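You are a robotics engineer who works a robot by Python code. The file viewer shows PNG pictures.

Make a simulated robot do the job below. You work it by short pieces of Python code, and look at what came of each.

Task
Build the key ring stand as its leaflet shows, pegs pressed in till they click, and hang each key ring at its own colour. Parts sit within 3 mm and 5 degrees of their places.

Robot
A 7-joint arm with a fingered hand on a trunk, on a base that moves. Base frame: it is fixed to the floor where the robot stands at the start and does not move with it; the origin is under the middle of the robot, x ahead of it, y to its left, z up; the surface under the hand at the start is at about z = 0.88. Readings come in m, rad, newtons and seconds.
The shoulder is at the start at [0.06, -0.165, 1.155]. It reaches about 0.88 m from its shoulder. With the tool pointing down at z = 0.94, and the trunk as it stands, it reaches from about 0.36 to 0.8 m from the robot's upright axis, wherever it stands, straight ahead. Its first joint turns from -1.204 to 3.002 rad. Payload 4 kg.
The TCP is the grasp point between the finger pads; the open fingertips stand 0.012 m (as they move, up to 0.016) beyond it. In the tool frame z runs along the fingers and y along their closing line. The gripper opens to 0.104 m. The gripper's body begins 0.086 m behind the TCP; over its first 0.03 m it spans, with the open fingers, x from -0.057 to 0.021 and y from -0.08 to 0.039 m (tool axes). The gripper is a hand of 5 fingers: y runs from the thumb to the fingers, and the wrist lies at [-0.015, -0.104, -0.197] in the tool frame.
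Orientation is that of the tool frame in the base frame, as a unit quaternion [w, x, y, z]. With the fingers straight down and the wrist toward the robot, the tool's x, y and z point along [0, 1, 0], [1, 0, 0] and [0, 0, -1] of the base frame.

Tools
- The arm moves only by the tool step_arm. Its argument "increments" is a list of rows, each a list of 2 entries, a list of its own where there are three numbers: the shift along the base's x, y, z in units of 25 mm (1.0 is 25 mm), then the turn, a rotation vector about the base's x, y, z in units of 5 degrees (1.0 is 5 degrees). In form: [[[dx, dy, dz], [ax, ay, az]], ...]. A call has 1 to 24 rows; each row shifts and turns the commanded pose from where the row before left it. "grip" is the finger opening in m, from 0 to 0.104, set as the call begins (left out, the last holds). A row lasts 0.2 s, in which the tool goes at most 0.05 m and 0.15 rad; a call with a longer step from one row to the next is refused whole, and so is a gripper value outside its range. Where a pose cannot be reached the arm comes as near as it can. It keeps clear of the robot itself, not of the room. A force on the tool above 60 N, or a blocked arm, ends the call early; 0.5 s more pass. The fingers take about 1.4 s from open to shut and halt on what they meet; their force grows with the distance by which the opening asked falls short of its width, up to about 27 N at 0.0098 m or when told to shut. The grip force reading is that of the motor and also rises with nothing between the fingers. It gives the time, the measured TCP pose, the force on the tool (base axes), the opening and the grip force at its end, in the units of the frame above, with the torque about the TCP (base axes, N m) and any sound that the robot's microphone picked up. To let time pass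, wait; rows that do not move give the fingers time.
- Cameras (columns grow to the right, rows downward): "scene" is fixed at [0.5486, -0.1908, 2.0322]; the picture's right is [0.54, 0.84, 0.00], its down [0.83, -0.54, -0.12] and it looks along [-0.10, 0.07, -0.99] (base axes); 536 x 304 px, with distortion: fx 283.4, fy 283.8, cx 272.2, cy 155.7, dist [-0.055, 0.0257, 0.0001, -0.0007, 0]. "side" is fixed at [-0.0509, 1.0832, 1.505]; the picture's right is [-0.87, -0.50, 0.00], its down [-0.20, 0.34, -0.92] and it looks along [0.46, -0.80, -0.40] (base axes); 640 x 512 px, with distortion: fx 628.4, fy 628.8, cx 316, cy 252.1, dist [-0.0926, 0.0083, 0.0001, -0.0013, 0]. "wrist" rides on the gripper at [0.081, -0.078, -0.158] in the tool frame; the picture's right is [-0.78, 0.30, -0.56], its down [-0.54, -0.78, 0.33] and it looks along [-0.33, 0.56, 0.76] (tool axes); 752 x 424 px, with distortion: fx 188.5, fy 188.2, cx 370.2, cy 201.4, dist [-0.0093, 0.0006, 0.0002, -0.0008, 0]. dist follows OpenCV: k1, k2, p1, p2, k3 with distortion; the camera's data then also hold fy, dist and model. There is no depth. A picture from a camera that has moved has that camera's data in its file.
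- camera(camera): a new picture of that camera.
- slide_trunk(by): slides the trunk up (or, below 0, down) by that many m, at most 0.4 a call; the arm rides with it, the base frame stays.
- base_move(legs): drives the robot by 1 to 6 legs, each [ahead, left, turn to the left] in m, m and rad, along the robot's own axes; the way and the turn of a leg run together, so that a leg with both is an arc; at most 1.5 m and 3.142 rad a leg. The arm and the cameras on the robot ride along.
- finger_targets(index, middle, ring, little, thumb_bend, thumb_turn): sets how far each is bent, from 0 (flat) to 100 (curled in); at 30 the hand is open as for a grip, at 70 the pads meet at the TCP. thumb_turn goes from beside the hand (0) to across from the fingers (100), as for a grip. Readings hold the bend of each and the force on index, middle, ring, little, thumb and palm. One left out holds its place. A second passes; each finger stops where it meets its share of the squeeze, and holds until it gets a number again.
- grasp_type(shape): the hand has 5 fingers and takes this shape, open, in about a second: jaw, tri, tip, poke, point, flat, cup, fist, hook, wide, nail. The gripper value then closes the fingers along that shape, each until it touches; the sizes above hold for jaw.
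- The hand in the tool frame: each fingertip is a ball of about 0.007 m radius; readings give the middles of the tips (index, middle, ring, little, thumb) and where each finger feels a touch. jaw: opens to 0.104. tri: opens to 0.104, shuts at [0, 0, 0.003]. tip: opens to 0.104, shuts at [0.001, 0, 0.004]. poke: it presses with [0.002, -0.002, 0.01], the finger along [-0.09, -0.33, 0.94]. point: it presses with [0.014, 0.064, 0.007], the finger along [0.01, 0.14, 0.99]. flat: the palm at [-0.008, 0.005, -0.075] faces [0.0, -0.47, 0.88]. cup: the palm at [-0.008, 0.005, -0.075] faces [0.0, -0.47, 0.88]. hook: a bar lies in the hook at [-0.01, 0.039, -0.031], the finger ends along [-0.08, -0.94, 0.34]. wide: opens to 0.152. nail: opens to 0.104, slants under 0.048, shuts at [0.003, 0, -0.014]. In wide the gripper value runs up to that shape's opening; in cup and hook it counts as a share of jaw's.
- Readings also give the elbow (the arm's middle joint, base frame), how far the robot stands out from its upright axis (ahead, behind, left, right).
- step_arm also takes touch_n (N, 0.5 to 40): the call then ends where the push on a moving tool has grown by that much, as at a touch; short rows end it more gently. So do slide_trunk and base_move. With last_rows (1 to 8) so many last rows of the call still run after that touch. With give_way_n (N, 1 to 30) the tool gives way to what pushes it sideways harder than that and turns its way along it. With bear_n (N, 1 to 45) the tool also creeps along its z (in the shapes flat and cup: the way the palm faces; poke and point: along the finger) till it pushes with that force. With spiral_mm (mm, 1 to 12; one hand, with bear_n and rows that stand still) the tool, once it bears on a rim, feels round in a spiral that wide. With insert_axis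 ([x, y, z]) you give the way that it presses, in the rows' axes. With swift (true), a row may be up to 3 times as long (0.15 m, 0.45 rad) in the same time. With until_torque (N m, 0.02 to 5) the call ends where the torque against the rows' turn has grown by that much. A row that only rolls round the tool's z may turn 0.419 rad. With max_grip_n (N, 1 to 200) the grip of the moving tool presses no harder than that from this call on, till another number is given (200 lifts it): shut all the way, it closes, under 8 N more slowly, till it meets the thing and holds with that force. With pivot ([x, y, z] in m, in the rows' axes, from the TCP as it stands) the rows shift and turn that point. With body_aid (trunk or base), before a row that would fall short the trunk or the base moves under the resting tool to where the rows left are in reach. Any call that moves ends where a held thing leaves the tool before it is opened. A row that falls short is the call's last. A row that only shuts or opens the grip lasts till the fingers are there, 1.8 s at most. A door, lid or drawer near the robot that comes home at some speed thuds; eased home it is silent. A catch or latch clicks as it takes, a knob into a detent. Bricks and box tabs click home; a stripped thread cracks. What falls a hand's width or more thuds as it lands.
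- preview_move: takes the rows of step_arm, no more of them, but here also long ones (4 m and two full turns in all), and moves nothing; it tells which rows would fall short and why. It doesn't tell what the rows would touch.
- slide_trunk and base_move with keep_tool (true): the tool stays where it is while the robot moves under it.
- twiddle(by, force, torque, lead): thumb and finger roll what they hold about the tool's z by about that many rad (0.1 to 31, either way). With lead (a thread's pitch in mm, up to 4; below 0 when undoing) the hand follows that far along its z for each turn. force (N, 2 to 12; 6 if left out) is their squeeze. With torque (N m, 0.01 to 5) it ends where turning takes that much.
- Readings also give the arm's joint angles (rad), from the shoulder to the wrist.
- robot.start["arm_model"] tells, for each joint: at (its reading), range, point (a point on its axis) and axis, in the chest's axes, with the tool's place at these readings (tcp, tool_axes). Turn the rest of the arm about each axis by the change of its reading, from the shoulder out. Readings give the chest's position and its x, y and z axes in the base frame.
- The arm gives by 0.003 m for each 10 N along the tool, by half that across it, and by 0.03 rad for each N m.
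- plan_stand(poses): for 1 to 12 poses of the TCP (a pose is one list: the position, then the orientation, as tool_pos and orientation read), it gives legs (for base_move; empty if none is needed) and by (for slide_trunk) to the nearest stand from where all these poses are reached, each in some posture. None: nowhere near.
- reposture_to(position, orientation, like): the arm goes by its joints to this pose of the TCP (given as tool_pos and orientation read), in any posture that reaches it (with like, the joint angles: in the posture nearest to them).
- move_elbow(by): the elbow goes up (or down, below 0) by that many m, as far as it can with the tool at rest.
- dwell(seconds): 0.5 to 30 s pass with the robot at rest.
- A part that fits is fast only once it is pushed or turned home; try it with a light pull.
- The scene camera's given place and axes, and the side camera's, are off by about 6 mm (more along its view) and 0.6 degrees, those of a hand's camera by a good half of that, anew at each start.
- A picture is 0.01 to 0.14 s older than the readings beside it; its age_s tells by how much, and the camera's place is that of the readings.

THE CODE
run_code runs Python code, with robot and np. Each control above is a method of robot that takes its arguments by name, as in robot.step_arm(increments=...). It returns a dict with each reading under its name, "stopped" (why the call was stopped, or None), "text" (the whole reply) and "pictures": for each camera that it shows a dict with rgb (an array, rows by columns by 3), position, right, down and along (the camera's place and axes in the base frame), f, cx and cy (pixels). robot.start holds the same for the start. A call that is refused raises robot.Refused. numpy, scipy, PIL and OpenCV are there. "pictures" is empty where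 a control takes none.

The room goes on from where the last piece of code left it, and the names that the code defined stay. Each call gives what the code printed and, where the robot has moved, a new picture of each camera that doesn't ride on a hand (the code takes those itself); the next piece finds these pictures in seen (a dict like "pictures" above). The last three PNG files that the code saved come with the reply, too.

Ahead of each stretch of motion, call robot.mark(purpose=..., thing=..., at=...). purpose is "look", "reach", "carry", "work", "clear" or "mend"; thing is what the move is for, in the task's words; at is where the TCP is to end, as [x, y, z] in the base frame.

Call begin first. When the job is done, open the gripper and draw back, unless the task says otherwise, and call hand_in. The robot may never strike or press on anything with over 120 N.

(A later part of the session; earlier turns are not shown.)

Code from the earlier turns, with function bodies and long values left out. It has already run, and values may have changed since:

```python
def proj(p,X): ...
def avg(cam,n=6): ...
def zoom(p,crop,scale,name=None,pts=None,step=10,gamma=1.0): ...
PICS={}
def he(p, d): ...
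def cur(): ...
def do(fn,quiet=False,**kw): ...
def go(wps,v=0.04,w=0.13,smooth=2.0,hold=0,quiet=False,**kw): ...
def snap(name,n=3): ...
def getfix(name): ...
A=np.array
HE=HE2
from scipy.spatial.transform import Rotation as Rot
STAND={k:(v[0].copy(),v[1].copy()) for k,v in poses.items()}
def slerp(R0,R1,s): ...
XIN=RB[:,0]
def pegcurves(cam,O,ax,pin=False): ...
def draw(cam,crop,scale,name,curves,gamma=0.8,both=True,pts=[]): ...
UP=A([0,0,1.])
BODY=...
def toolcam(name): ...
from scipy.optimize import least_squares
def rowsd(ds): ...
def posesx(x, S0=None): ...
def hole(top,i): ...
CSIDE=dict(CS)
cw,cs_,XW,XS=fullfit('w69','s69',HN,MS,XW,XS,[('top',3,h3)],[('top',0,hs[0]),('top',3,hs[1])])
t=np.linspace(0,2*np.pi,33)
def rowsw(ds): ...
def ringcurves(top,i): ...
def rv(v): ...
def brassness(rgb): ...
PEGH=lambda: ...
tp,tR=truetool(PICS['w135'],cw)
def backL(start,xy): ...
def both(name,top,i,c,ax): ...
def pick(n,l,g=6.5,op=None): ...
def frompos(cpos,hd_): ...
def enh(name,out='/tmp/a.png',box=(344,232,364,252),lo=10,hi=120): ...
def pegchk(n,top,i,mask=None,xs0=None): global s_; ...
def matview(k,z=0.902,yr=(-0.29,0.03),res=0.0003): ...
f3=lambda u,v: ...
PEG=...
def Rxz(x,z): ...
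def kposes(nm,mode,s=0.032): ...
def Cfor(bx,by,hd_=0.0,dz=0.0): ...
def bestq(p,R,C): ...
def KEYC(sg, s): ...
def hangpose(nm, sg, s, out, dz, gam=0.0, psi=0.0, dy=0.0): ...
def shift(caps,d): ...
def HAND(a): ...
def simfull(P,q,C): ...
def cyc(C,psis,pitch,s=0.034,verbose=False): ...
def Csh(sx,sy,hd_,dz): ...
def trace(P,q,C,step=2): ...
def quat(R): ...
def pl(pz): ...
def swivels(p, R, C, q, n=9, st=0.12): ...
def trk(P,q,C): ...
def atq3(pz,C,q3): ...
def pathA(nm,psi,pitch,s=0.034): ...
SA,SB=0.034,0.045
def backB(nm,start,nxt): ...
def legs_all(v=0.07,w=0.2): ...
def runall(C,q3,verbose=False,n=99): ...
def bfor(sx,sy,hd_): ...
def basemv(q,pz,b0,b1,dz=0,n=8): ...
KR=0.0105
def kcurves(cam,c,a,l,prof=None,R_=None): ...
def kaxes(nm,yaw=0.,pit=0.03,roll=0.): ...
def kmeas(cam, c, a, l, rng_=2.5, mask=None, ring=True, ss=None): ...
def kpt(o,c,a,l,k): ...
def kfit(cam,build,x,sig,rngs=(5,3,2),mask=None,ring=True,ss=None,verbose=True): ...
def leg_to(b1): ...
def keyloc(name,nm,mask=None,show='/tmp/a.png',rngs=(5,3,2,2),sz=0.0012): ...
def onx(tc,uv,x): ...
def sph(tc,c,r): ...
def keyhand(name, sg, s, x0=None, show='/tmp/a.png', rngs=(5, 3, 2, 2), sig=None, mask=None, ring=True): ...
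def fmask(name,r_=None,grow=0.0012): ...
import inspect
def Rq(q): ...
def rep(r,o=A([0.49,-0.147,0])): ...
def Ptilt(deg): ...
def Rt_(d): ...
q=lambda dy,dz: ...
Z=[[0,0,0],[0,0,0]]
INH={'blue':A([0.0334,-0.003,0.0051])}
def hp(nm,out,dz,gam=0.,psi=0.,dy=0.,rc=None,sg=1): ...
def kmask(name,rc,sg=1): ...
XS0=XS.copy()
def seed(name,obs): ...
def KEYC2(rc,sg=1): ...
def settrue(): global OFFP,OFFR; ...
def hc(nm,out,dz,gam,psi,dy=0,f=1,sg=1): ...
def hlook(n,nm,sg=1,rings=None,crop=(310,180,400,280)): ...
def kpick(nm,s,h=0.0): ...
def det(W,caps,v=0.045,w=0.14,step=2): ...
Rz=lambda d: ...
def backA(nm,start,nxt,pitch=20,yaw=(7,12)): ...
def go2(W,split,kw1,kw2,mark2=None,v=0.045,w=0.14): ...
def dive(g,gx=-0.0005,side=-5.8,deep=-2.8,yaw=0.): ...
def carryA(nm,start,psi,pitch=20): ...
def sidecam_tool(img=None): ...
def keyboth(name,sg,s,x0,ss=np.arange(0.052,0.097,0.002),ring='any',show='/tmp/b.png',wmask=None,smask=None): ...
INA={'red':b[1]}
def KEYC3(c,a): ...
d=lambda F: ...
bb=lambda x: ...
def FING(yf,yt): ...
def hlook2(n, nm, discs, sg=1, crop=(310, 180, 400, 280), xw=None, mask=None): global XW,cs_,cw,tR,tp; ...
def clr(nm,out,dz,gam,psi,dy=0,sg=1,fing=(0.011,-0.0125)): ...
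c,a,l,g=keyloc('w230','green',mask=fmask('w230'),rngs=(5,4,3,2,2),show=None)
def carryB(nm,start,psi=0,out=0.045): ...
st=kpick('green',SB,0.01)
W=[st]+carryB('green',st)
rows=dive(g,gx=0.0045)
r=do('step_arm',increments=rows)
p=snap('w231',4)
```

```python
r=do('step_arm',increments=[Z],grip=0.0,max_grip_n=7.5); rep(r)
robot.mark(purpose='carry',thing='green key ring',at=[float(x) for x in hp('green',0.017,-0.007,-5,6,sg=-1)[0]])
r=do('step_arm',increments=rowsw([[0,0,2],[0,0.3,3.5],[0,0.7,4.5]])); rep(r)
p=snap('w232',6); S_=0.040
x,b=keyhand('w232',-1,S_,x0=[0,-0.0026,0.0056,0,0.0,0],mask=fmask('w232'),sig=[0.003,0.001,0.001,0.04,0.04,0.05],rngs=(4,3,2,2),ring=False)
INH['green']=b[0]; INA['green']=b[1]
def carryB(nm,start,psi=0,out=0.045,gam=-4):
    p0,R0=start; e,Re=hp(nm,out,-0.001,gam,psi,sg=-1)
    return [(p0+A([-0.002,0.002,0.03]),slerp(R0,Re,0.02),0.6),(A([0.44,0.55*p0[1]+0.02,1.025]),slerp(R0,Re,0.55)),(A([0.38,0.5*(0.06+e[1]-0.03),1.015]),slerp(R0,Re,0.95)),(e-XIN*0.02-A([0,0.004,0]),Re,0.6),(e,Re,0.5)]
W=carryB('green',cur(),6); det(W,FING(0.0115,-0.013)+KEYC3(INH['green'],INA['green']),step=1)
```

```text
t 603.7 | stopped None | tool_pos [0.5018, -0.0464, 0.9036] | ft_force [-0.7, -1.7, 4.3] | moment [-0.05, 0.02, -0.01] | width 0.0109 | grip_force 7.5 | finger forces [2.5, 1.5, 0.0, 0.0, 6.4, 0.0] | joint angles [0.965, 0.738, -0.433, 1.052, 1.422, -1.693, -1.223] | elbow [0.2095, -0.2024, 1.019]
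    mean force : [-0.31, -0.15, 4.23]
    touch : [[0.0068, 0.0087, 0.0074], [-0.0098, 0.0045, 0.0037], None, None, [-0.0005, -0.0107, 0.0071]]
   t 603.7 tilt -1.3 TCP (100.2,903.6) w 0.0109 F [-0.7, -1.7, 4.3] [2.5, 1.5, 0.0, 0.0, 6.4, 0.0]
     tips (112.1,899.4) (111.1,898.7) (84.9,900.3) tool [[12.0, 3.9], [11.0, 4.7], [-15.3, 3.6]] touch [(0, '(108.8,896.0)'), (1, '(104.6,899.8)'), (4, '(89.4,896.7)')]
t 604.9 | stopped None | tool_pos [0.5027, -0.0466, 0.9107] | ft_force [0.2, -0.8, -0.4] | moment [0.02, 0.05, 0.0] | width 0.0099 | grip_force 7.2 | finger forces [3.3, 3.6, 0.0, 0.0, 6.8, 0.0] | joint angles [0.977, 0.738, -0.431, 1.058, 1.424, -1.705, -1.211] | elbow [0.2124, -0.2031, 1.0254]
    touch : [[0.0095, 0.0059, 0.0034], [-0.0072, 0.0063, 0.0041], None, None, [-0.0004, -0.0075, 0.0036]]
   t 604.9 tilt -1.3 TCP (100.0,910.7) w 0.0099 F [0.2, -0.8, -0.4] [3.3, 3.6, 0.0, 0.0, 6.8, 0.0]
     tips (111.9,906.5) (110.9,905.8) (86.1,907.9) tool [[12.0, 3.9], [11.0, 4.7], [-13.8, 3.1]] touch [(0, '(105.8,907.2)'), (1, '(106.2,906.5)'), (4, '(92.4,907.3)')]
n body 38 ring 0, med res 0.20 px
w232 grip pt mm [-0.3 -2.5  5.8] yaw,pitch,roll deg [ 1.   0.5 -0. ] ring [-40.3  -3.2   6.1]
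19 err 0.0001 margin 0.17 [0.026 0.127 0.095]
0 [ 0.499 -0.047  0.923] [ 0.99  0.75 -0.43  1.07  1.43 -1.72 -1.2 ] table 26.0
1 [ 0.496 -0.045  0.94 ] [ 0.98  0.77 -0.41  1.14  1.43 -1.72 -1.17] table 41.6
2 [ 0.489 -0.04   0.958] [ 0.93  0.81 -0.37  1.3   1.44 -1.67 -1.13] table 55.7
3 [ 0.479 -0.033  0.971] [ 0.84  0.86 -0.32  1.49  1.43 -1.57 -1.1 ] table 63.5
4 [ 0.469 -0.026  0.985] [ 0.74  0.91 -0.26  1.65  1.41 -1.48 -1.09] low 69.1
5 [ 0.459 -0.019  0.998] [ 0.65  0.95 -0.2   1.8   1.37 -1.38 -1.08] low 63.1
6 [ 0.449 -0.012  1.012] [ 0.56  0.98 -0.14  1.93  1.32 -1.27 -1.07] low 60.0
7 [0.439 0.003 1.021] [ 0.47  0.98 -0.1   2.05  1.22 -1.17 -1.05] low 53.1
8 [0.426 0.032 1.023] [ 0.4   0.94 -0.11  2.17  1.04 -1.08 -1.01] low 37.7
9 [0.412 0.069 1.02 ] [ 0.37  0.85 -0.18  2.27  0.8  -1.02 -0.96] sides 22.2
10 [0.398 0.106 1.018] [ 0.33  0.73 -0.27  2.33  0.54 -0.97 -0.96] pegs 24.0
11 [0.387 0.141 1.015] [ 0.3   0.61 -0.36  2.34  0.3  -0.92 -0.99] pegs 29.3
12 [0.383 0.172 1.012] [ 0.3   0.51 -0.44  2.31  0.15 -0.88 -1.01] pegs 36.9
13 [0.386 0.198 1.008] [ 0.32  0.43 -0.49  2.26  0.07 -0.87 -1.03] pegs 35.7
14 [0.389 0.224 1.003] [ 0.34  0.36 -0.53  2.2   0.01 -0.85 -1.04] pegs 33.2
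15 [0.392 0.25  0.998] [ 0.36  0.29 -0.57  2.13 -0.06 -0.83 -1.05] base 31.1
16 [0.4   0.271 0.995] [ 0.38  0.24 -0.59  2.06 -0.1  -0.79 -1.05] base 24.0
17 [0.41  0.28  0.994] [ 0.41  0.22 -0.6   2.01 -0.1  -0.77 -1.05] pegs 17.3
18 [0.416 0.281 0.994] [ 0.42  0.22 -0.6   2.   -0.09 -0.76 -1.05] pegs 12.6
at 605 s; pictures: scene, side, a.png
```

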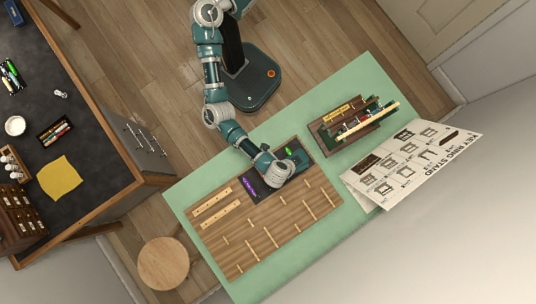

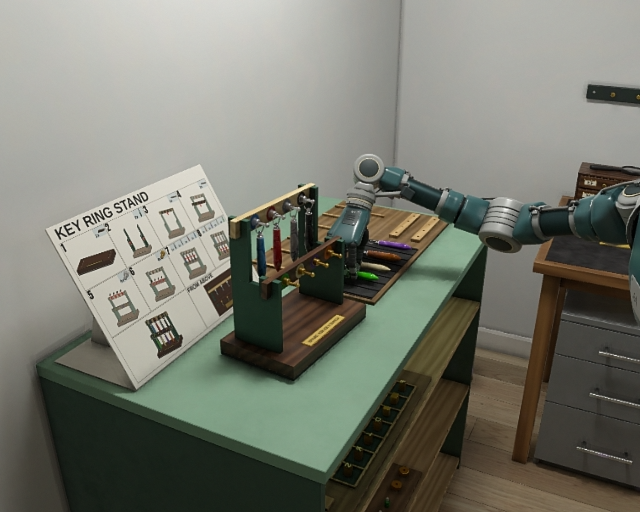

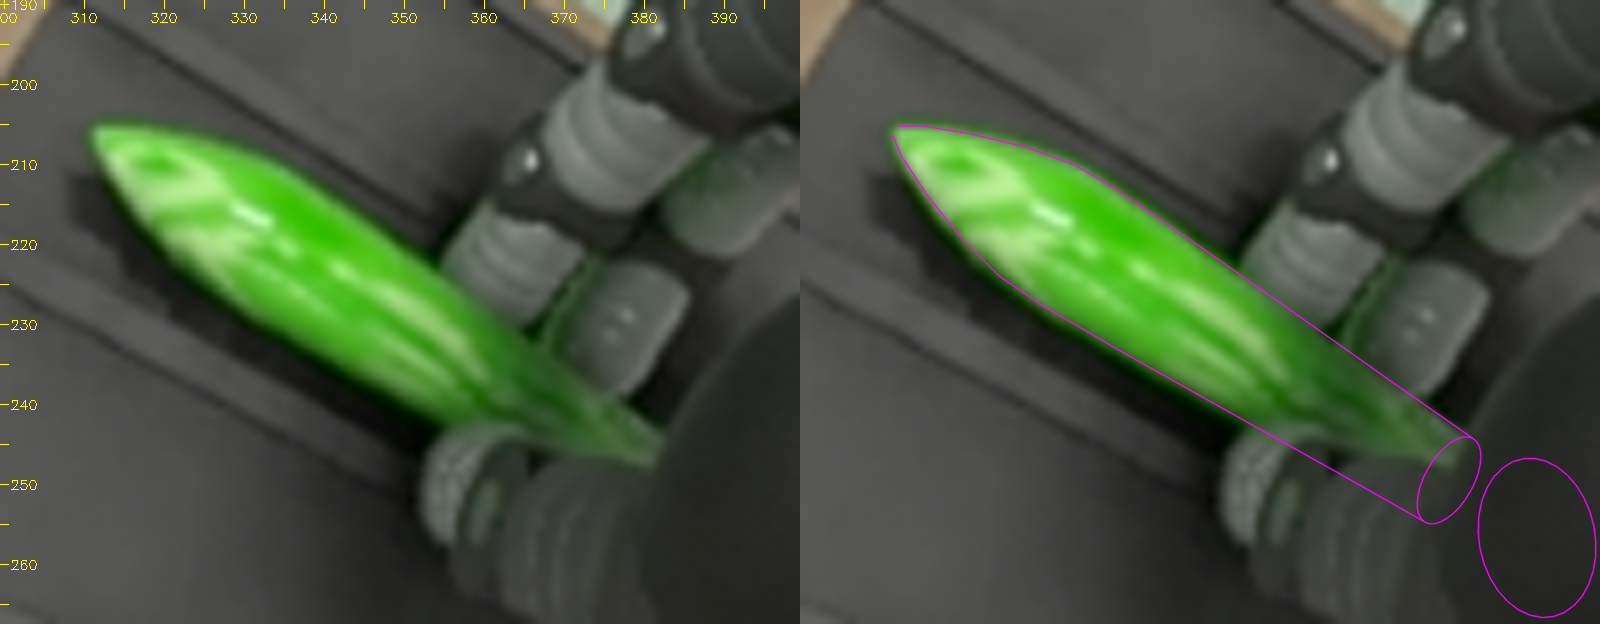

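```python
r=go(W,v=0.04,w=0.14); rep(r)
p=snap('w233',6); PICS['s233']=getfix('s'); s_=dict(CSIDE); s_['rgb']=avg('side',8)['rgb']
cam=he(p,HE); cv=[]
for j in range(4): cv+=ringcurves(False,j)+ringcurves(True,j)
draw(cam,(280,130,480,330),4,'/tmp/a.png',cv,gamma=0.7)
u=np.round(proj(s_,hole(False,0))).astype(int); zoom(s_,(u[0]-20,u[1]-25,u[0]+55,u[1]+75),9,'/tmp/c.png',gamma=0.7,step=5)
```

```text
t 609.3 | stopped None | tool_pos [0.4185, 0.2812, 0.9882] | ft_force [0.6, -0.7, 0.4] | moment [-0.02, 0.02, 0.02] | width 0.0087 | grip_force 7.7 | finger forces [3.2, 3.2, 0.0, 0.0, 6.0, 0.1] | joint angles [0.405, 0.218, -0.592, 1.981, -0.105, -0.733, -1.049] | elbow [0.0923, -0.0749, 0.8535]
    touch : [[0.0082, 0.0067, 0.0047], [-0.0078, 0.0066, 0.005], None, None, [0.0004, -0.0079, 0.0047]]
   err mm [ 2.6  0.8 -4.4] deg [ 0.38 -0.05 -0.02]
   t 609.3 tilt 0.3 TCP (430.0,988.2) w 0.0087 F [0.6, -0.7, 0.4] [3.2, 3.2, 0.0, 0.0, 6.0, 0.1]
     tips (442.2,979.0) (441.3,996.3) (416.4,988.5) tool [[12.0, 3.9], [11.1, 4.1], [-13.8, 3.1]] touch [(0, '(436.9,979.7)'), (1, '(436.8,995.7)'), (4, '(422.3,987.4)')]
at 609 s; pictures: scene, side, a.png, c.png
```

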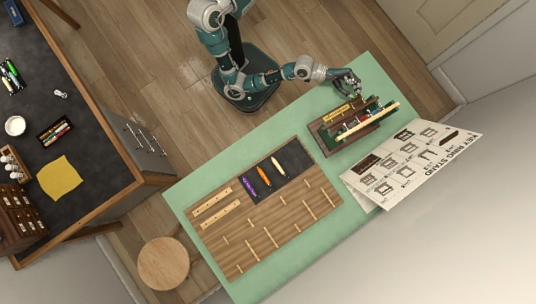

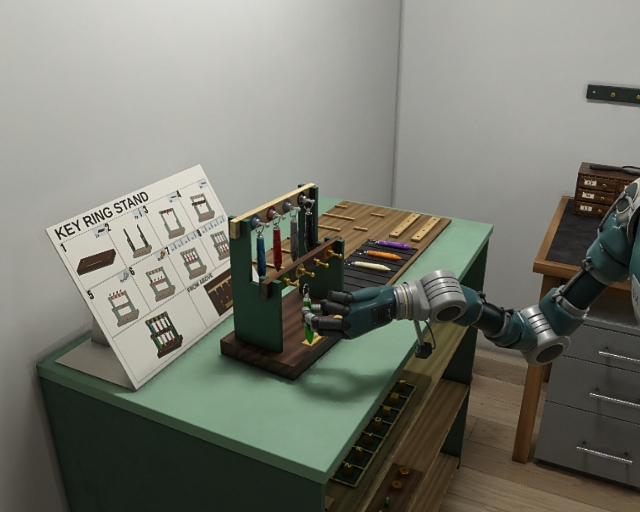

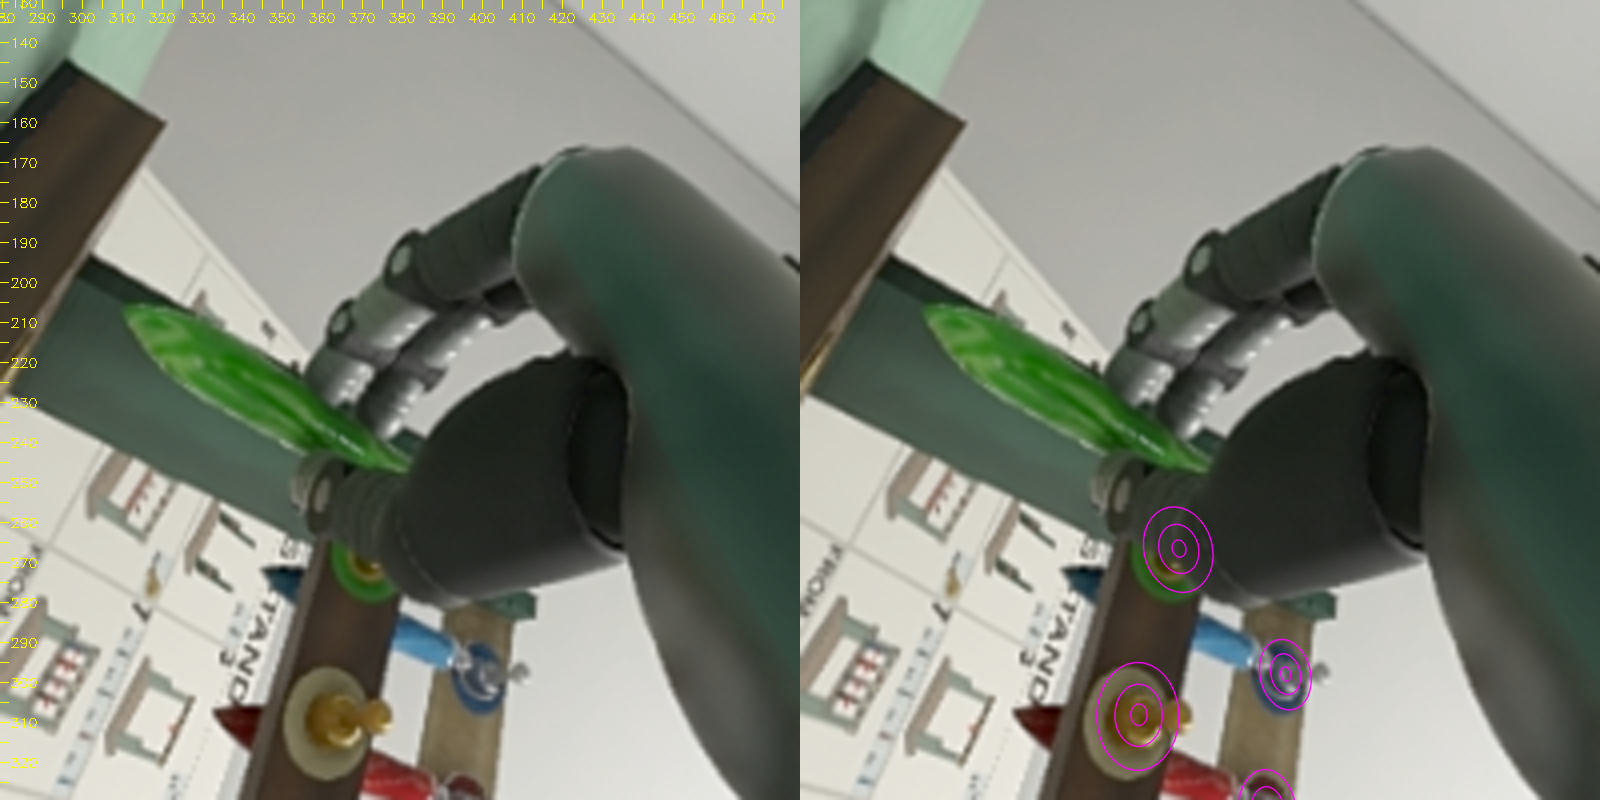

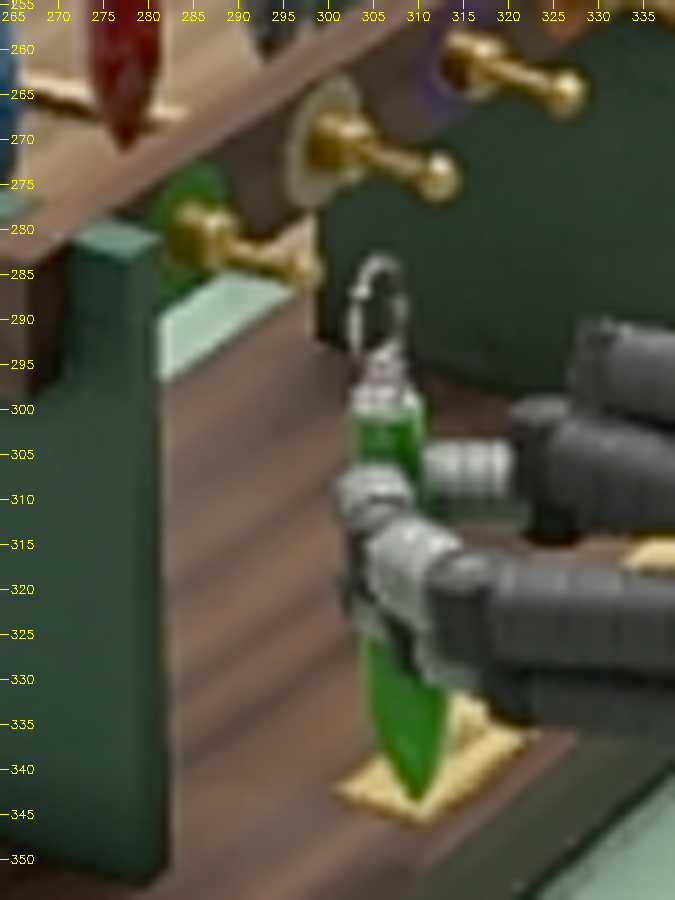

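```python
STAND.update(posesx(XS0))
XW=seed('w233',[(hole(False,1),(361.3,310.2)),(hole(True,0),(399.2,299.2))])
rel=hlook2(233,'green',[(False,1),(False,2),(True,0)],sg=-1,crop=(330,240,430,340))
def keyboth2(name,sg,s,x0,show='/tmp/b.png',ss=np.r_[np.arange(0.018,0.028,0.002),np.arange(0.074,0.099,0.002)],sig=(0.003,0.001,0.0012,0.025,0.06,0.2,0.4,0.4)):
    tc=toolcam(name); sc=sidecam_tool(); wmask=fmask(name)
    def b(x):
        R=Rot.from_rotvec([x[5],x[4],x[3]]).as_matrix(); a=R@A([-sg,0,0.]); return A(x[:3])-a*s,a,R@A([0,1.,0])
    x=np.r_[x0,0,0]; xp=x.copy(); sig=A(sig)
    for rg in(3,2,1.5):
        o1=kmeas(tc,*b(x),rg,wmask,False); o2=kmeas(sc,*b(x),rg,None,True,ss)
        def f(x):
            c,a,l=b(x); out=[]
            for cam,obs,sh in((tc,o1,0),(sc,o2,x[6:])):
                if obs: out.append(((proj(cam,A([kpt(A(cam['position']),c,a,l,o[0]) for o in obs]))+sh-A([o[1] for o in obs]))*A([o[2] for o in obs])).sum(1)/0.4)
            return np.r_[np.concatenate(out),(x-xp)/sig]
        x=least_squares(f,x,loss='soft_l1',x_scale=sig).x
    c,a,l=b(x); print(len(o1),len(o2),'grip pt',np.round(x[:3]*1000,1),'ypr',np.round(np.degrees(x[3:6]),1),'shift',np.round(x[6:],2),'ring',np.round(c*1000,1),'tip',np.round((c+a*0.101)*1000,1))
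    u=np.round(proj(sc,c+a*0.04)).astype(int); cv=kcurves(sc,c,a,l)
    for j in range(4): cv+=[(q_-tp)@tR for q_ in pegcurves(cs_,hole(False,j),-XIN,True)]
    draw(sc,(u[0]-30,u[1]-42,u[0]+20,u[1]+40),11,show,cv,gamma=0.7)
    return x,(c,a,l)
x,b=keyboth2('w233',-1,S_,[-0.0003,-0.0025,0.0058,0.017,0.0,0])
```

```text
seed [-1.   2.7  2.3  0.  -0.2  0.2] [ 0.1 -0.  -0.   0. ]
disc False 1 [-0.31 -0.04 13.99]
disc False 2 [-0.25  0.09 13.69]
disc True 0 [ 0.22  0.11 12.87]
pt res [[-0.13, -0.06], [-0.13, -0.06], [-0.13, -0.06]]
{('w', 'L'): (46, 0.15), ('w', 'top'): (102, 0.2), ('w', 'low'): (118, 0.27), ('w', 'base'): (90, 0.34)}
cam [-3.8  3.6 -0.8  3.1 -3.6 -6.8]
ring: out 46.2 dy 2.6 dz -5.4
39 55 grip pt [ 4.  -2.2  6. ] ypr [ 0.8  1.7 -4.8] shift [-0.12 -1.83] ring [-36.   -2.7   7.2] tip [65.  -1.4  4.2]
at 609 s; pictures: a.png, b.png
```

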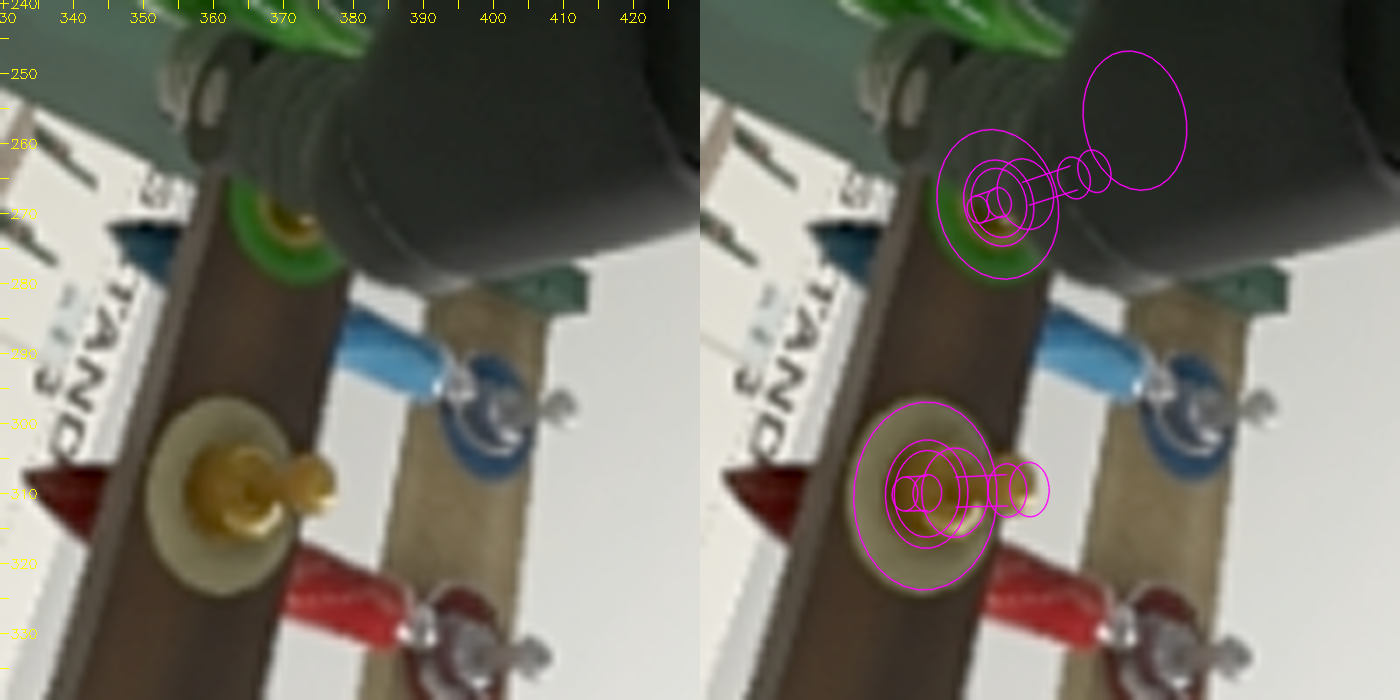

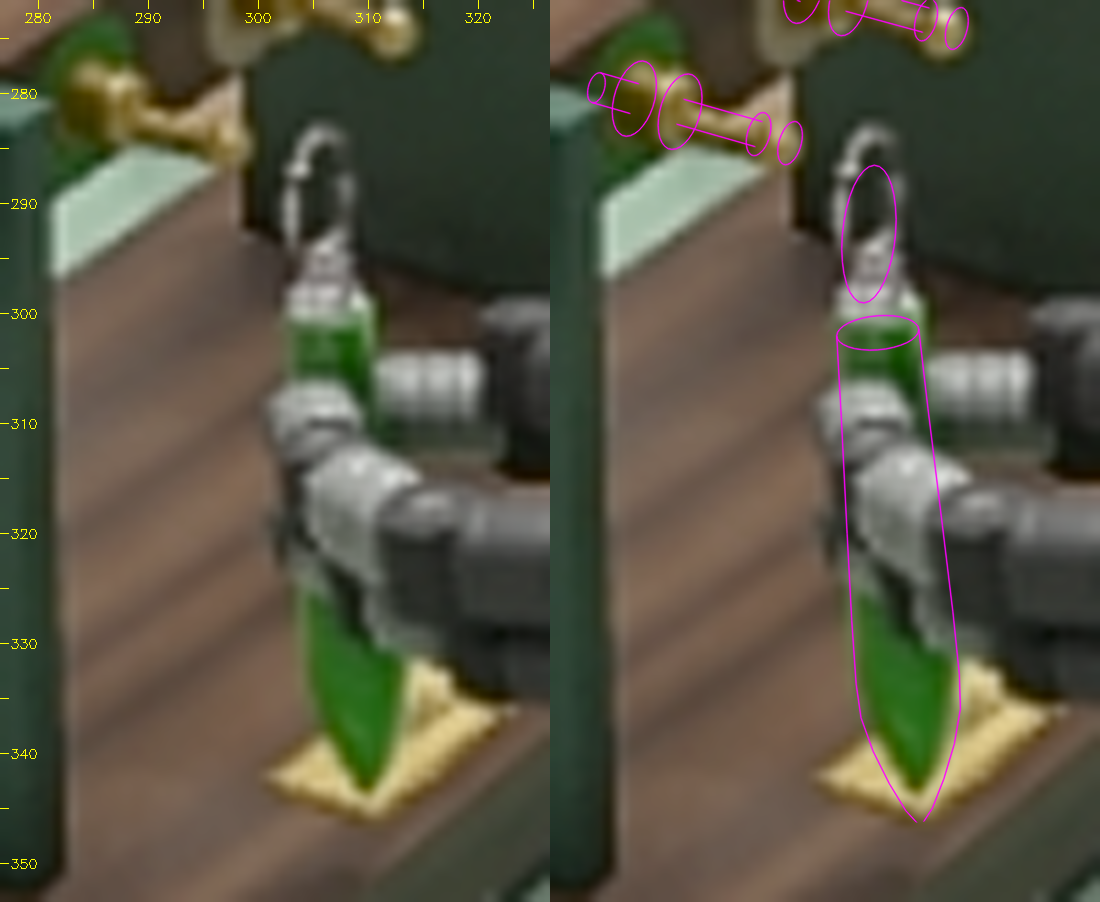

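```python
src=inspect.getsource(hlook2).replace("abs(xr[2]-0.0128)<0.0006","abs(xr[2]-0.0133)<0.001").replace("]*3\n","]*6\n"); exec(src)
XW=seed('w233',[(hole(False,1),(361.3,310.2)),(hole(True,0),(399.2,299.2))])
rel=hlook2(233,'green',[(False,0),(False,1),(False,2),(False,3),(True,0),(True,1)],sg=-1,crop=(320,240,430,400))
print('tip px model',proj(cs_,tp+tR@(INH['green']+INA['green']*0.101)),'ring px model',proj(cs_,tp+tR@INH['green']))
for j in range(4): print(j,proj(cs_,hole(False,j)),proj(cs_,hole(False,j)-XIN*0.0268))
x,b=keyhand('w233',-1,S_,x0=[0,-0.0026,0.0056,0,0.0,0],mask=fmask('w233'),sig=[0.003,0.001,0.001,0.04,0.04,0.05],rngs=(4,3,2,2),ring=False,show='/tmp/b.png')
```

```text
seed [-1.   2.7  2.3  0.  -0.2  0.2] [ 0.1 -0.  -0.   0. ]
disc False 0 [-0.54 -0.46 14.07]
disc False 1 [-0.03  0.05 14.03]
disc False 2 [ 0.04  0.08 13.68]
disc False 3 [ 0.03 -0.   11.01]
disc True 0 [ 0.35 -0.06 12.75]
disc True 1 [ 0.04  0.29 12.71]
pt res [[0.41, -0.22], [0.41, -0.22], [0.41, -0.22], [0.41, -0.22], [0.41, -0.22], [0.41, -0.22], [-0.02, -0.0], [-0.02, -0.0], [-0.02, -0.0], [-0.02, -0.0], [-0.02, -0.0], [-0.02, -0.0], [-0.07, 0.04], [-0.07, 0.04], [-0.07, 0.04], [-0.07, 0.04], [-0.07, 0.04], [-0.07, 0.04], [-0.0, 0.16], [-0.0, 0.16], [-0.0, 0.16], [-0.0, 0.16], [-0.0, 0.16], [-0.0, 0.16], [-0.18, -0.13], [-0.18, -0.13], [-0.18, -0.13], [-0.18, -0.13], [-0.18, -0.13], [-0.18, -0.13]]
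{('w', 'L'): (45, 0.34), ('w', 'top'): (105, 0.14), ('w', 'low'): (117, 0.17), ('w', 'base'): (89, 0.32)}
cam [-4.   2.6  0.5  1.7  0.9 -2.3]
ring: out 46.3 dy 2.6 dz -4.9
tip px model [309.8287 343.5791] ring px model [306.1175 290.1635]
0 [284.1787 280.4659] [297.2426 284.202 ]
1 [299.6143 270.313 ] [312.4202 273.7998]
2 [314.0502 260.8159] [326.5996 264.0782]
3 [327.5749 251.9165] [339.8708 254.9763]
n body 42 ring 0, med res 0.59 px
w233 grip pt mm [ 5.5 -2.9  5.3] yaw,pitch,roll deg [1.4 2.5 0. ] ring [-34.4  -3.8   7. ]
at 609 s; pictures: a.png, b.png
```

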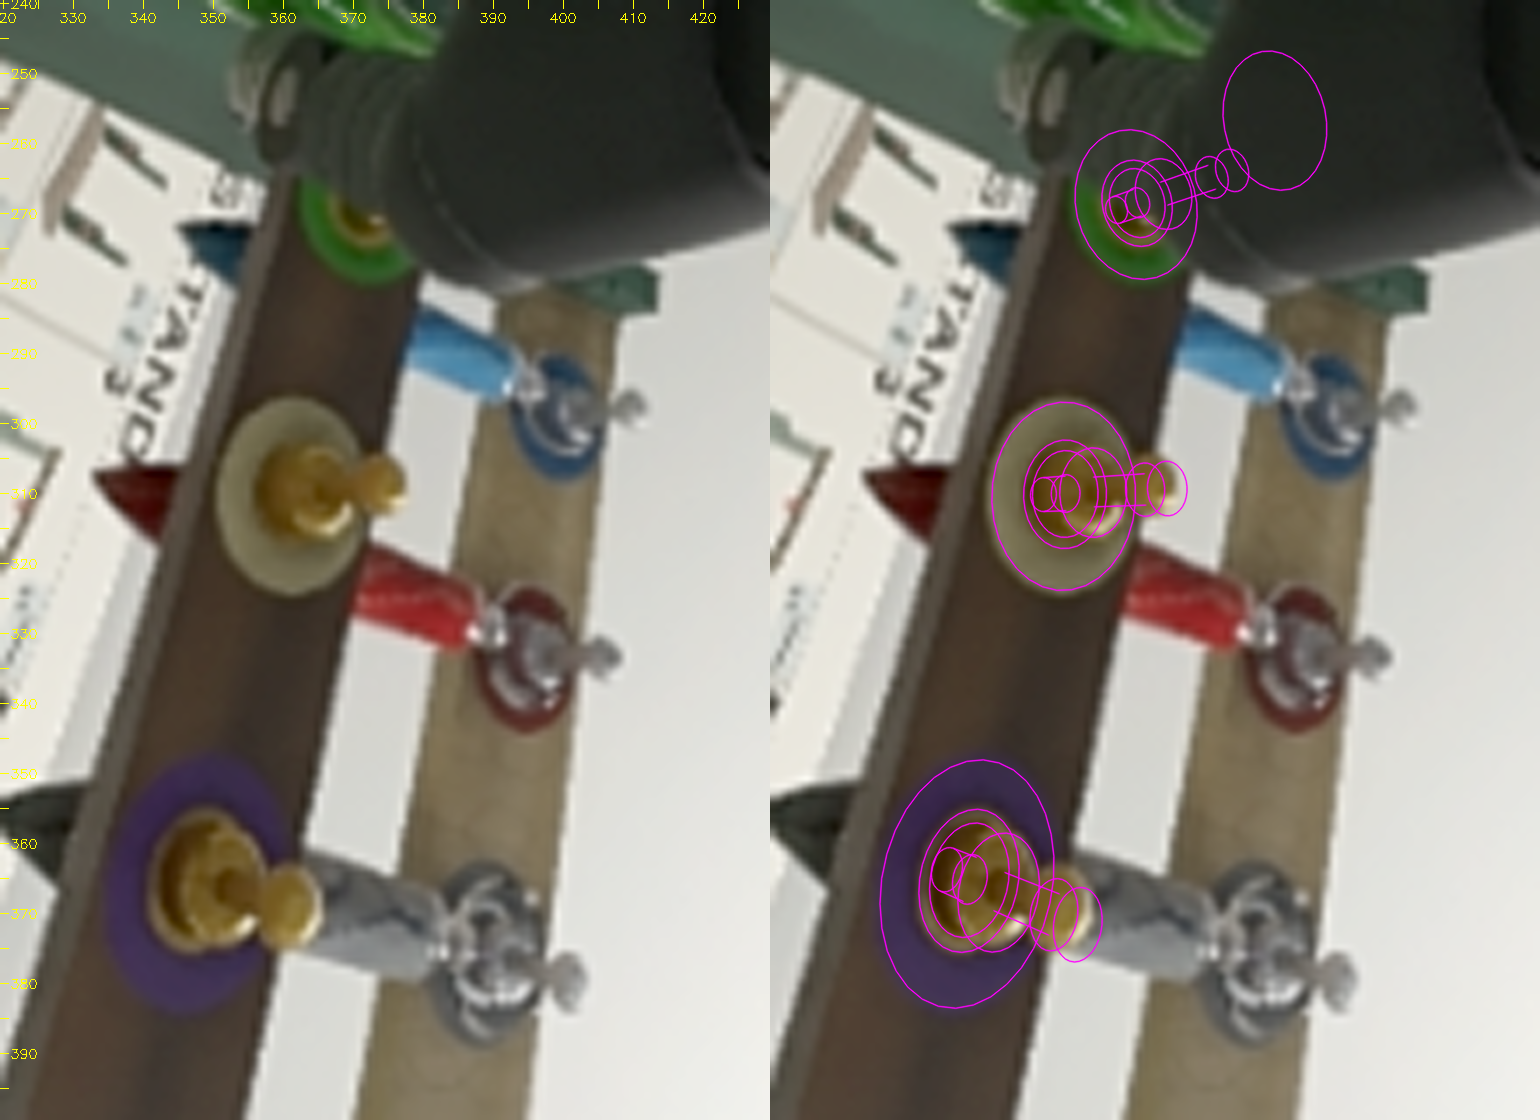

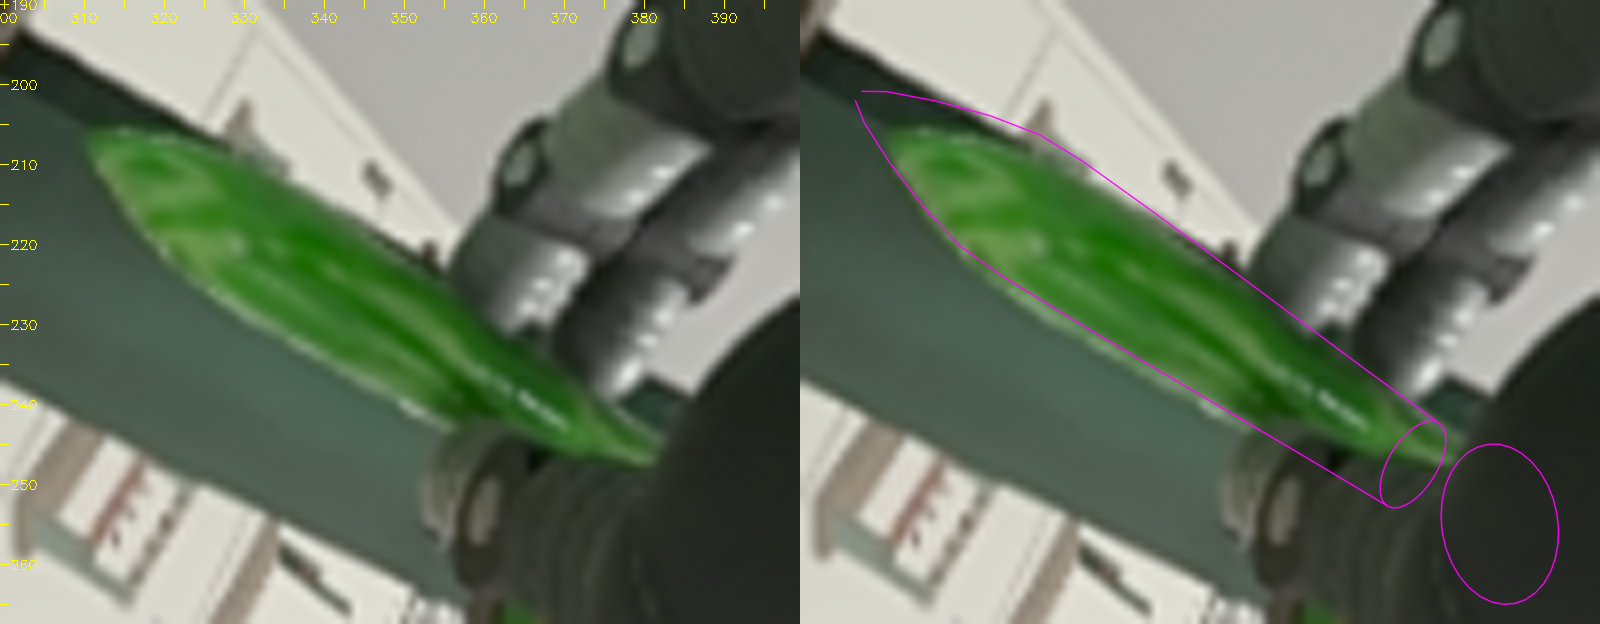

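```python
INH['green']=A([-0.0414,-0.0032,0.0069])
settrue()
SEQL=[(0.037,-0.0015,-4),(0.020,-0.002,-5),(0.017,-0.007,-5)]
m=[clr('green',*a_,6,sg=-1) for a_ in SEQL]
r=go([hc('green',*a_,6,f=f_,sg=-1) for a_,f_ in zip(SEQL,(0.8,1,0.55))],v=0.009,w=0.05,smooth=1.2); rep(r)
def llook(n,nm,discs):
    import io,contextlib
    buf=io.StringIO()
    with contextlib.redirect_stdout(buf): d=hlook2(n,nm,discs,sg=-1,crop=(320,240,430,350))
    print('\n'.join(l_ for l_ in buf.getvalue().split('\n') if not l_.startswith('pt res')))
    s_=dict(cs_); s_['rgb']=avg('side',8)['rgb']; u=np.round(proj(s_,hole(*PEG[nm]))).astype(int)
    cv=[tp+(tR@(INH[nm]+KR*np.c_[np.cos(t),np.sin(t),0*t]).T).T]+pegcurves(s_,hole(*PEG[nm]),-XIN,True)
    draw(s_,(u[0]-10,u[1]-12,u[0]+34,u[1]+30),16,'/tmp/c.png',cv,gamma=0.7); return d
rel=llook(234,'green',[(False,1),(False,2),(True,0),(True,1)])
```

```text
cmd-true [ 1.2 -3.   3.8] [-0.49  0.01  0.15]
out 37 dz -2 gam -4 hand {'sides': 25.0, 'top': 146.5, 'low': 39.0, 'pegs': 24.9, 'base': 61.3, 'table': 24.3} key {'sides': 29.5, 'top': 119.9, 'low': 32.3, 'pegs': 5.2, 'base': 18.6}
out 20 dz -2 gam -5 hand {'sides': 12.7, 'top': 136.3, 'low': 25.0, 'pegs': 23.2, 'base': 61.0, 'table': 19.2} key {'sides': 18.6, 'top': 106.9, 'low': 15.6, 'pegs': 2.7, 'base': 18.3}
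out 17 dz -7 gam -5 hand {'sides': 10.4, 'top': 138.6, 'low': 26.0, 'pegs': 28.1, 'base': 56.0, 'table': 13.5} key {'sides': 17.7, 'top': 108.2, 'low': 13.6, 'pegs': -1.3, 'base': 13.3}
t 610.8 | stopped None | tool_pos [0.4474, 0.2777, 0.986] | ft_force [-1.4, -0.4, 0.0] | moment [0.0, -0.01, 0.01] | width 0.0087 | grip_force 7.8 | finger forces [3.2, 3.2, 0.1, 0.1, 6.0, 0.1] | joint angles [0.468, 0.253, -0.585, 1.908, -0.03, -0.707, -1.052] | elbow [0.1123, -0.0813, 0.8671]
    touch : [[0.0089, 0.0065, 0.0045], [-0.0088, 0.006, 0.0035], None, None, [0.0002, -0.0077, 0.0047]]
   err mm [ 2.4  1.6 -3.5] deg [ 0.25 -0.18  0.02]
   t 610.8 tilt -0.3 TCP (425.7,986.0) w 0.0087 F [-1.4, -0.4, 0.0] [3.2, 3.2, 0.1, 0.1, 6.0, 0.1]
     tips (437.8,976.6) (437.0,993.9) (412.1,986.4) tool [[12.0, 3.9], [11.1, 4.1], [-13.8, 3.1]] touch [(0, '(432.3,976.7)'), (1, '(431.9,994.4)'), (4, '(418.2,985.5)')]
disc False 1 [-0.12 -0.23 13.94]
disc False 2 [ 0.03  0.06 13.69]
disc True 0 [ 0.25  0.34 12.7 ]
disc True 1 [-0.18  0.34 12.73]
{('w', 'L'): (66, 0.11), ('w', 'top'): (99, 0.14), ('w', 'low'): (107, 0.21), ('w', 'base'): (90, 0.3)}
cam [-3.3  2.   0.6 -0.3  0.3 -6.6]
ring: out 16.3 dy -0.2 dz -6.1
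at 611 s; pictures: scene, side, a.png, c.png
```

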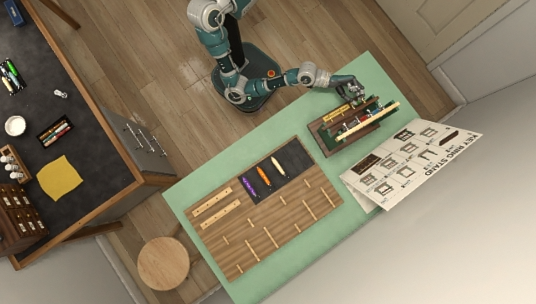

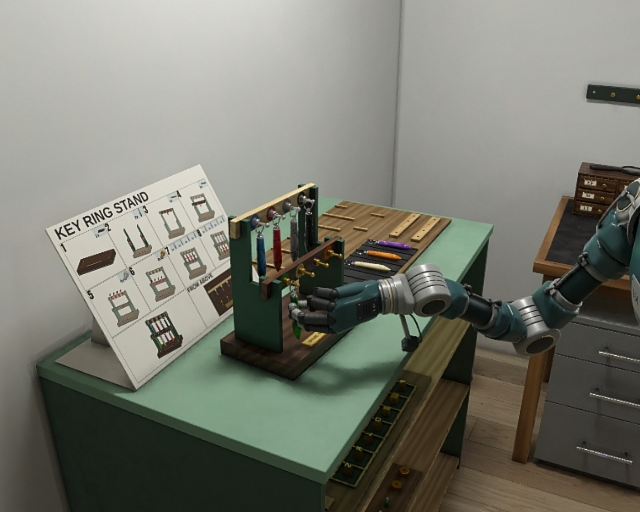

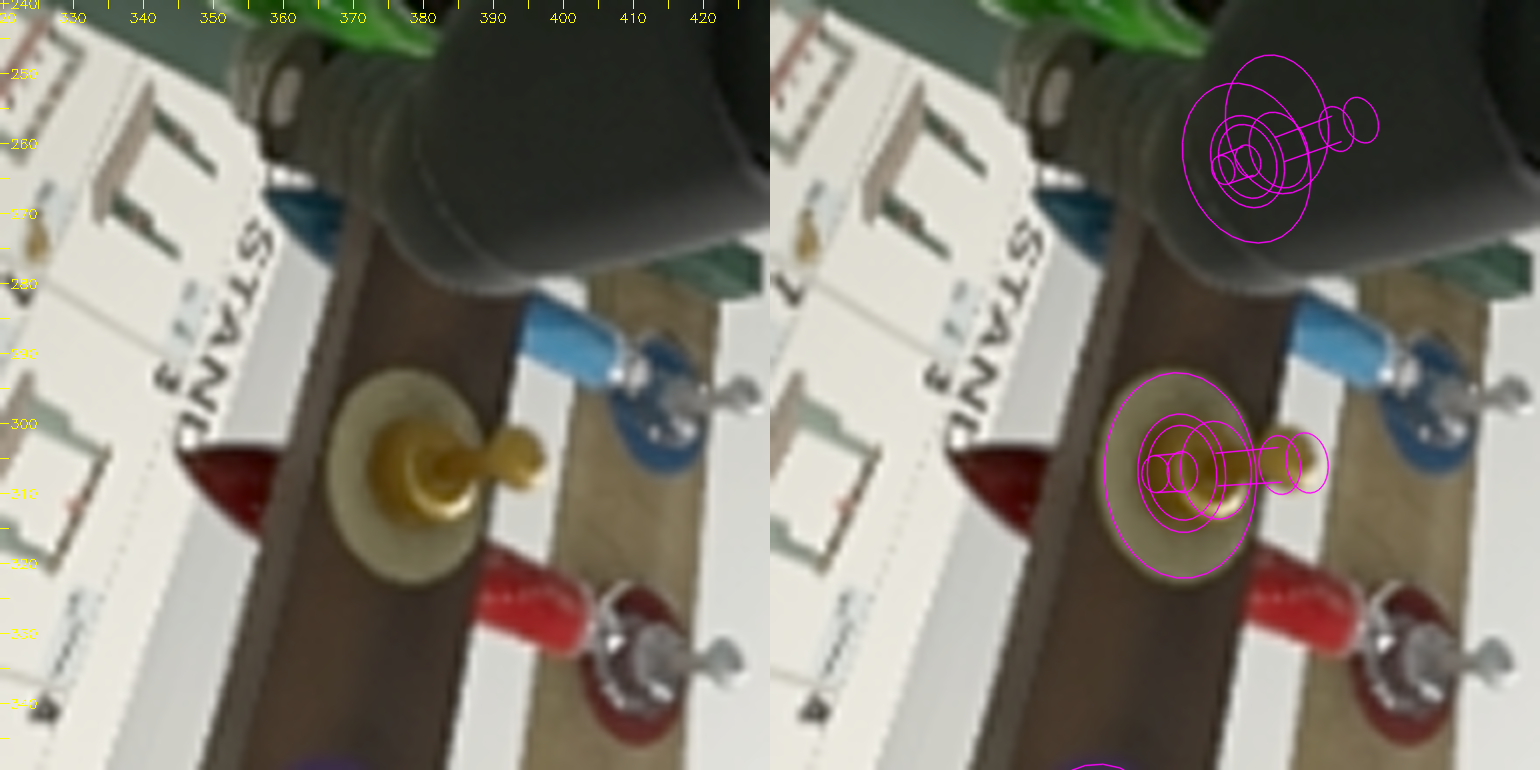

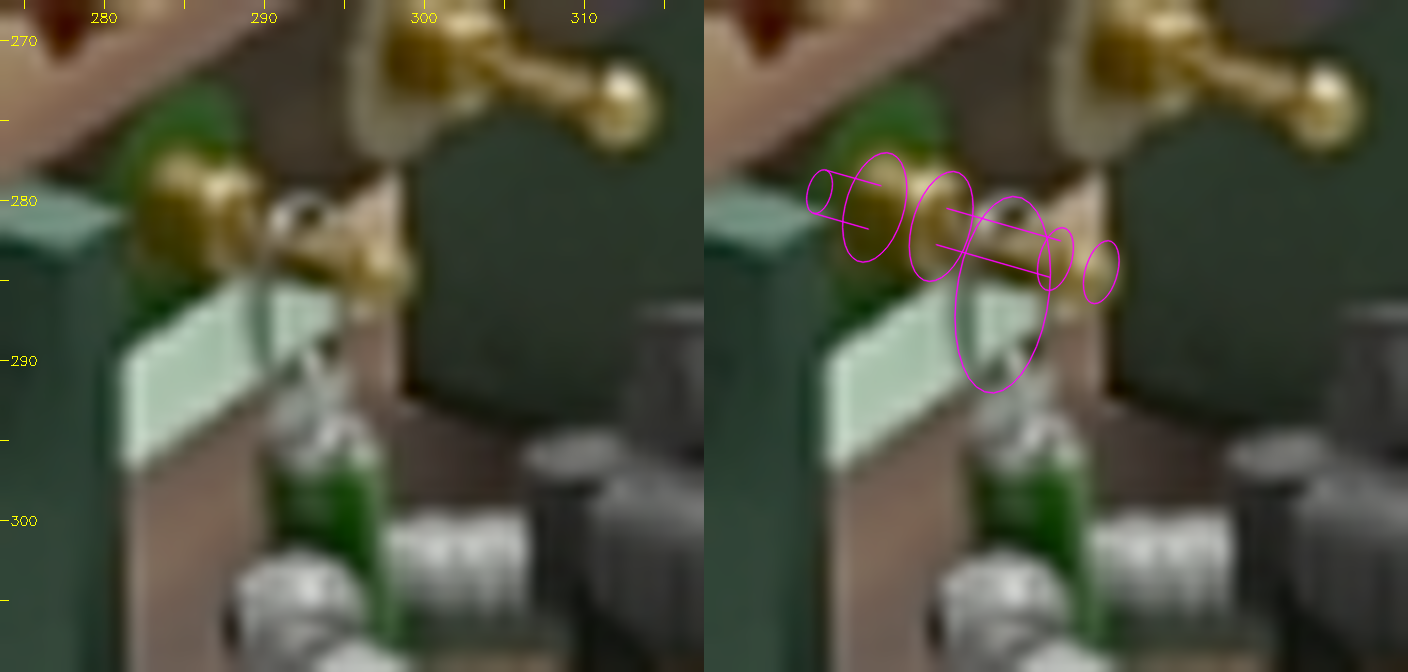

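```python
r=do('step_arm',increments=rowsd([[0,0,-1.3]]),quiet=True)
robot.mark(purpose='clear',thing='green key ring',at=[float(x) for x in cur()[0]-XIN*0.04])
r=do('step_arm',increments=[Z,Z],grip=0.018); rep(r)
s_=dict(CSIDE); s_['rgb']=avg('side',6)['rgb']; u=np.round(proj(s_,hole(False,0))).astype(int); zoom(s_,(u[0]-20,u[1]-25,u[0]+55,u[1]+75),9,'/tmp/c.png',gamma=0.7,step=5)
def backB(nm,start,nxt,s=0.04):
    p0,R0=start; e,Re=kpick(nxt,s,0.03)
    return [(p0-XIN*0.035+UP*0.004,R0,0.6),(A([0.38,0.5*(0.06+p0[1]-0.03),1.015]),slerp(Re,R0,0.95)),(A([0.44,0.55*e[1]+0.02,1.025]),slerp(Re,R0,0.55)),(e+A([-0.003,0.003,0.02]),slerp(Re,R0,0.03)),(e,Re,0.6)]
W=backB('green',cur(),'cream'); det(W,FING(0.0158,-0.017),step=1,v=0.04)
```

```text
t 613.3 | stopped None | tool_pos [0.4456, 0.2782, 0.984] | ft_force [-0.4, -0.7, 0.3] | moment [-0.03, -0.03, -0.03] | width 0.0168 | grip_force 0.1 | finger forces [0.1, 0.1, 0.0, 0.0, 0.0, 0.0] | joint angles [0.464, 0.253, -0.585, 1.908, -0.031, -0.705, -1.052] | elbow [0.111, -0.0838, 0.8648]
    mean force : [-0.02, 0.16, -0.06]
   t 613.3 tilt -0.3 TCP (426.3,984.0) w 0.0168 F [-0.4, -0.7, 0.3] [0.1, 0.1, 0.0, 0.0, 0.0, 0.0]
     tips (442.3,974.7) (442.2,991.7) (410.1,983.2) tool [[16.0, 4.4], [15.7, 4.2], [-16.3, 2.5]] touch []
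19 err 0.0001 margin 0.17 [0.018 0.105 0.107]
0 [0.437 0.277 0.99 ] [ 0.46  0.26 -0.59  1.94 -0.03 -0.73 -1.05] sides 13.1
1 [0.422 0.275 0.992] [ 0.43  0.25 -0.59  1.99 -0.05 -0.77 -1.05] pegs 25.4
2 [0.406 0.259 0.996] [ 0.4   0.29 -0.58  2.07 -0.03 -0.81 -1.05] pegs 29.9
3 [0.396 0.226 1.002] [ 0.36  0.37 -0.53  2.17  0.04 -0.85 -1.04] pegs 33.6
4 [0.388 0.189 1.009] [ 0.33  0.47 -0.47  2.26  0.13 -0.88 -1.02] pegs 39.5
5 [0.385 0.152 1.014] [ 0.3   0.59 -0.39  2.33  0.26 -0.9  -0.99] pegs 37.6
6 [0.392 0.116 1.017] [ 0.3   0.71 -0.3   2.34  0.45 -0.93 -0.96] pegs 28.0
7 [0.403 0.079 1.019] [ 0.31  0.84 -0.21  2.31  0.69 -0.95 -0.95] sides 30.6
8 [0.414 0.043 1.021] [ 0.31  0.97 -0.13  2.25  0.92 -0.96 -0.98] sides 37.1
9 [0.425 0.006 1.023] [ 0.32  1.06 -0.06  2.16  1.15 -0.98 -1.04] low 55.2
10 [ 0.437 -0.027  1.022] [ 0.35  1.12 -0.04  2.04  1.34 -1.04 -1.11] low 77.5
11 [ 0.447 -0.048  1.016] [ 0.44  1.13 -0.09  1.92  1.46 -1.14 -1.16] low 92.1
12 [ 0.457 -0.061  1.005] [ 0.57  1.11 -0.18  1.78  1.52 -1.27 -1.17] low 101.3
13 [ 0.468 -0.072  0.992] [ 0.69  1.06 -0.26  1.64  1.55 -1.39 -1.19] table 92.7
14 [ 0.478 -0.084  0.98 ] [ 0.8   1.01 -0.33  1.47  1.56 -1.52 -1.21] table 81.1
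15 [ 0.488 -0.096  0.968] [ 0.92  0.95 -0.4   1.28  1.55 -1.63 -1.24] table 69.8
16 [ 0.497 -0.105  0.954] [ 1.01  0.89 -0.45  1.09  1.53 -1.72 -1.28] table 56.1
17 [ 0.501 -0.11   0.941] [ 1.05  0.85 -0.49  0.97  1.51 -1.75 -1.32] table 43.9
18 [ 0.502 -0.111  0.936] [ 1.06  0.84 -0.49  0.94  1.51 -1.76 -1.33] table 38.4
at 613 s; pictures: scene, side, c.png
```

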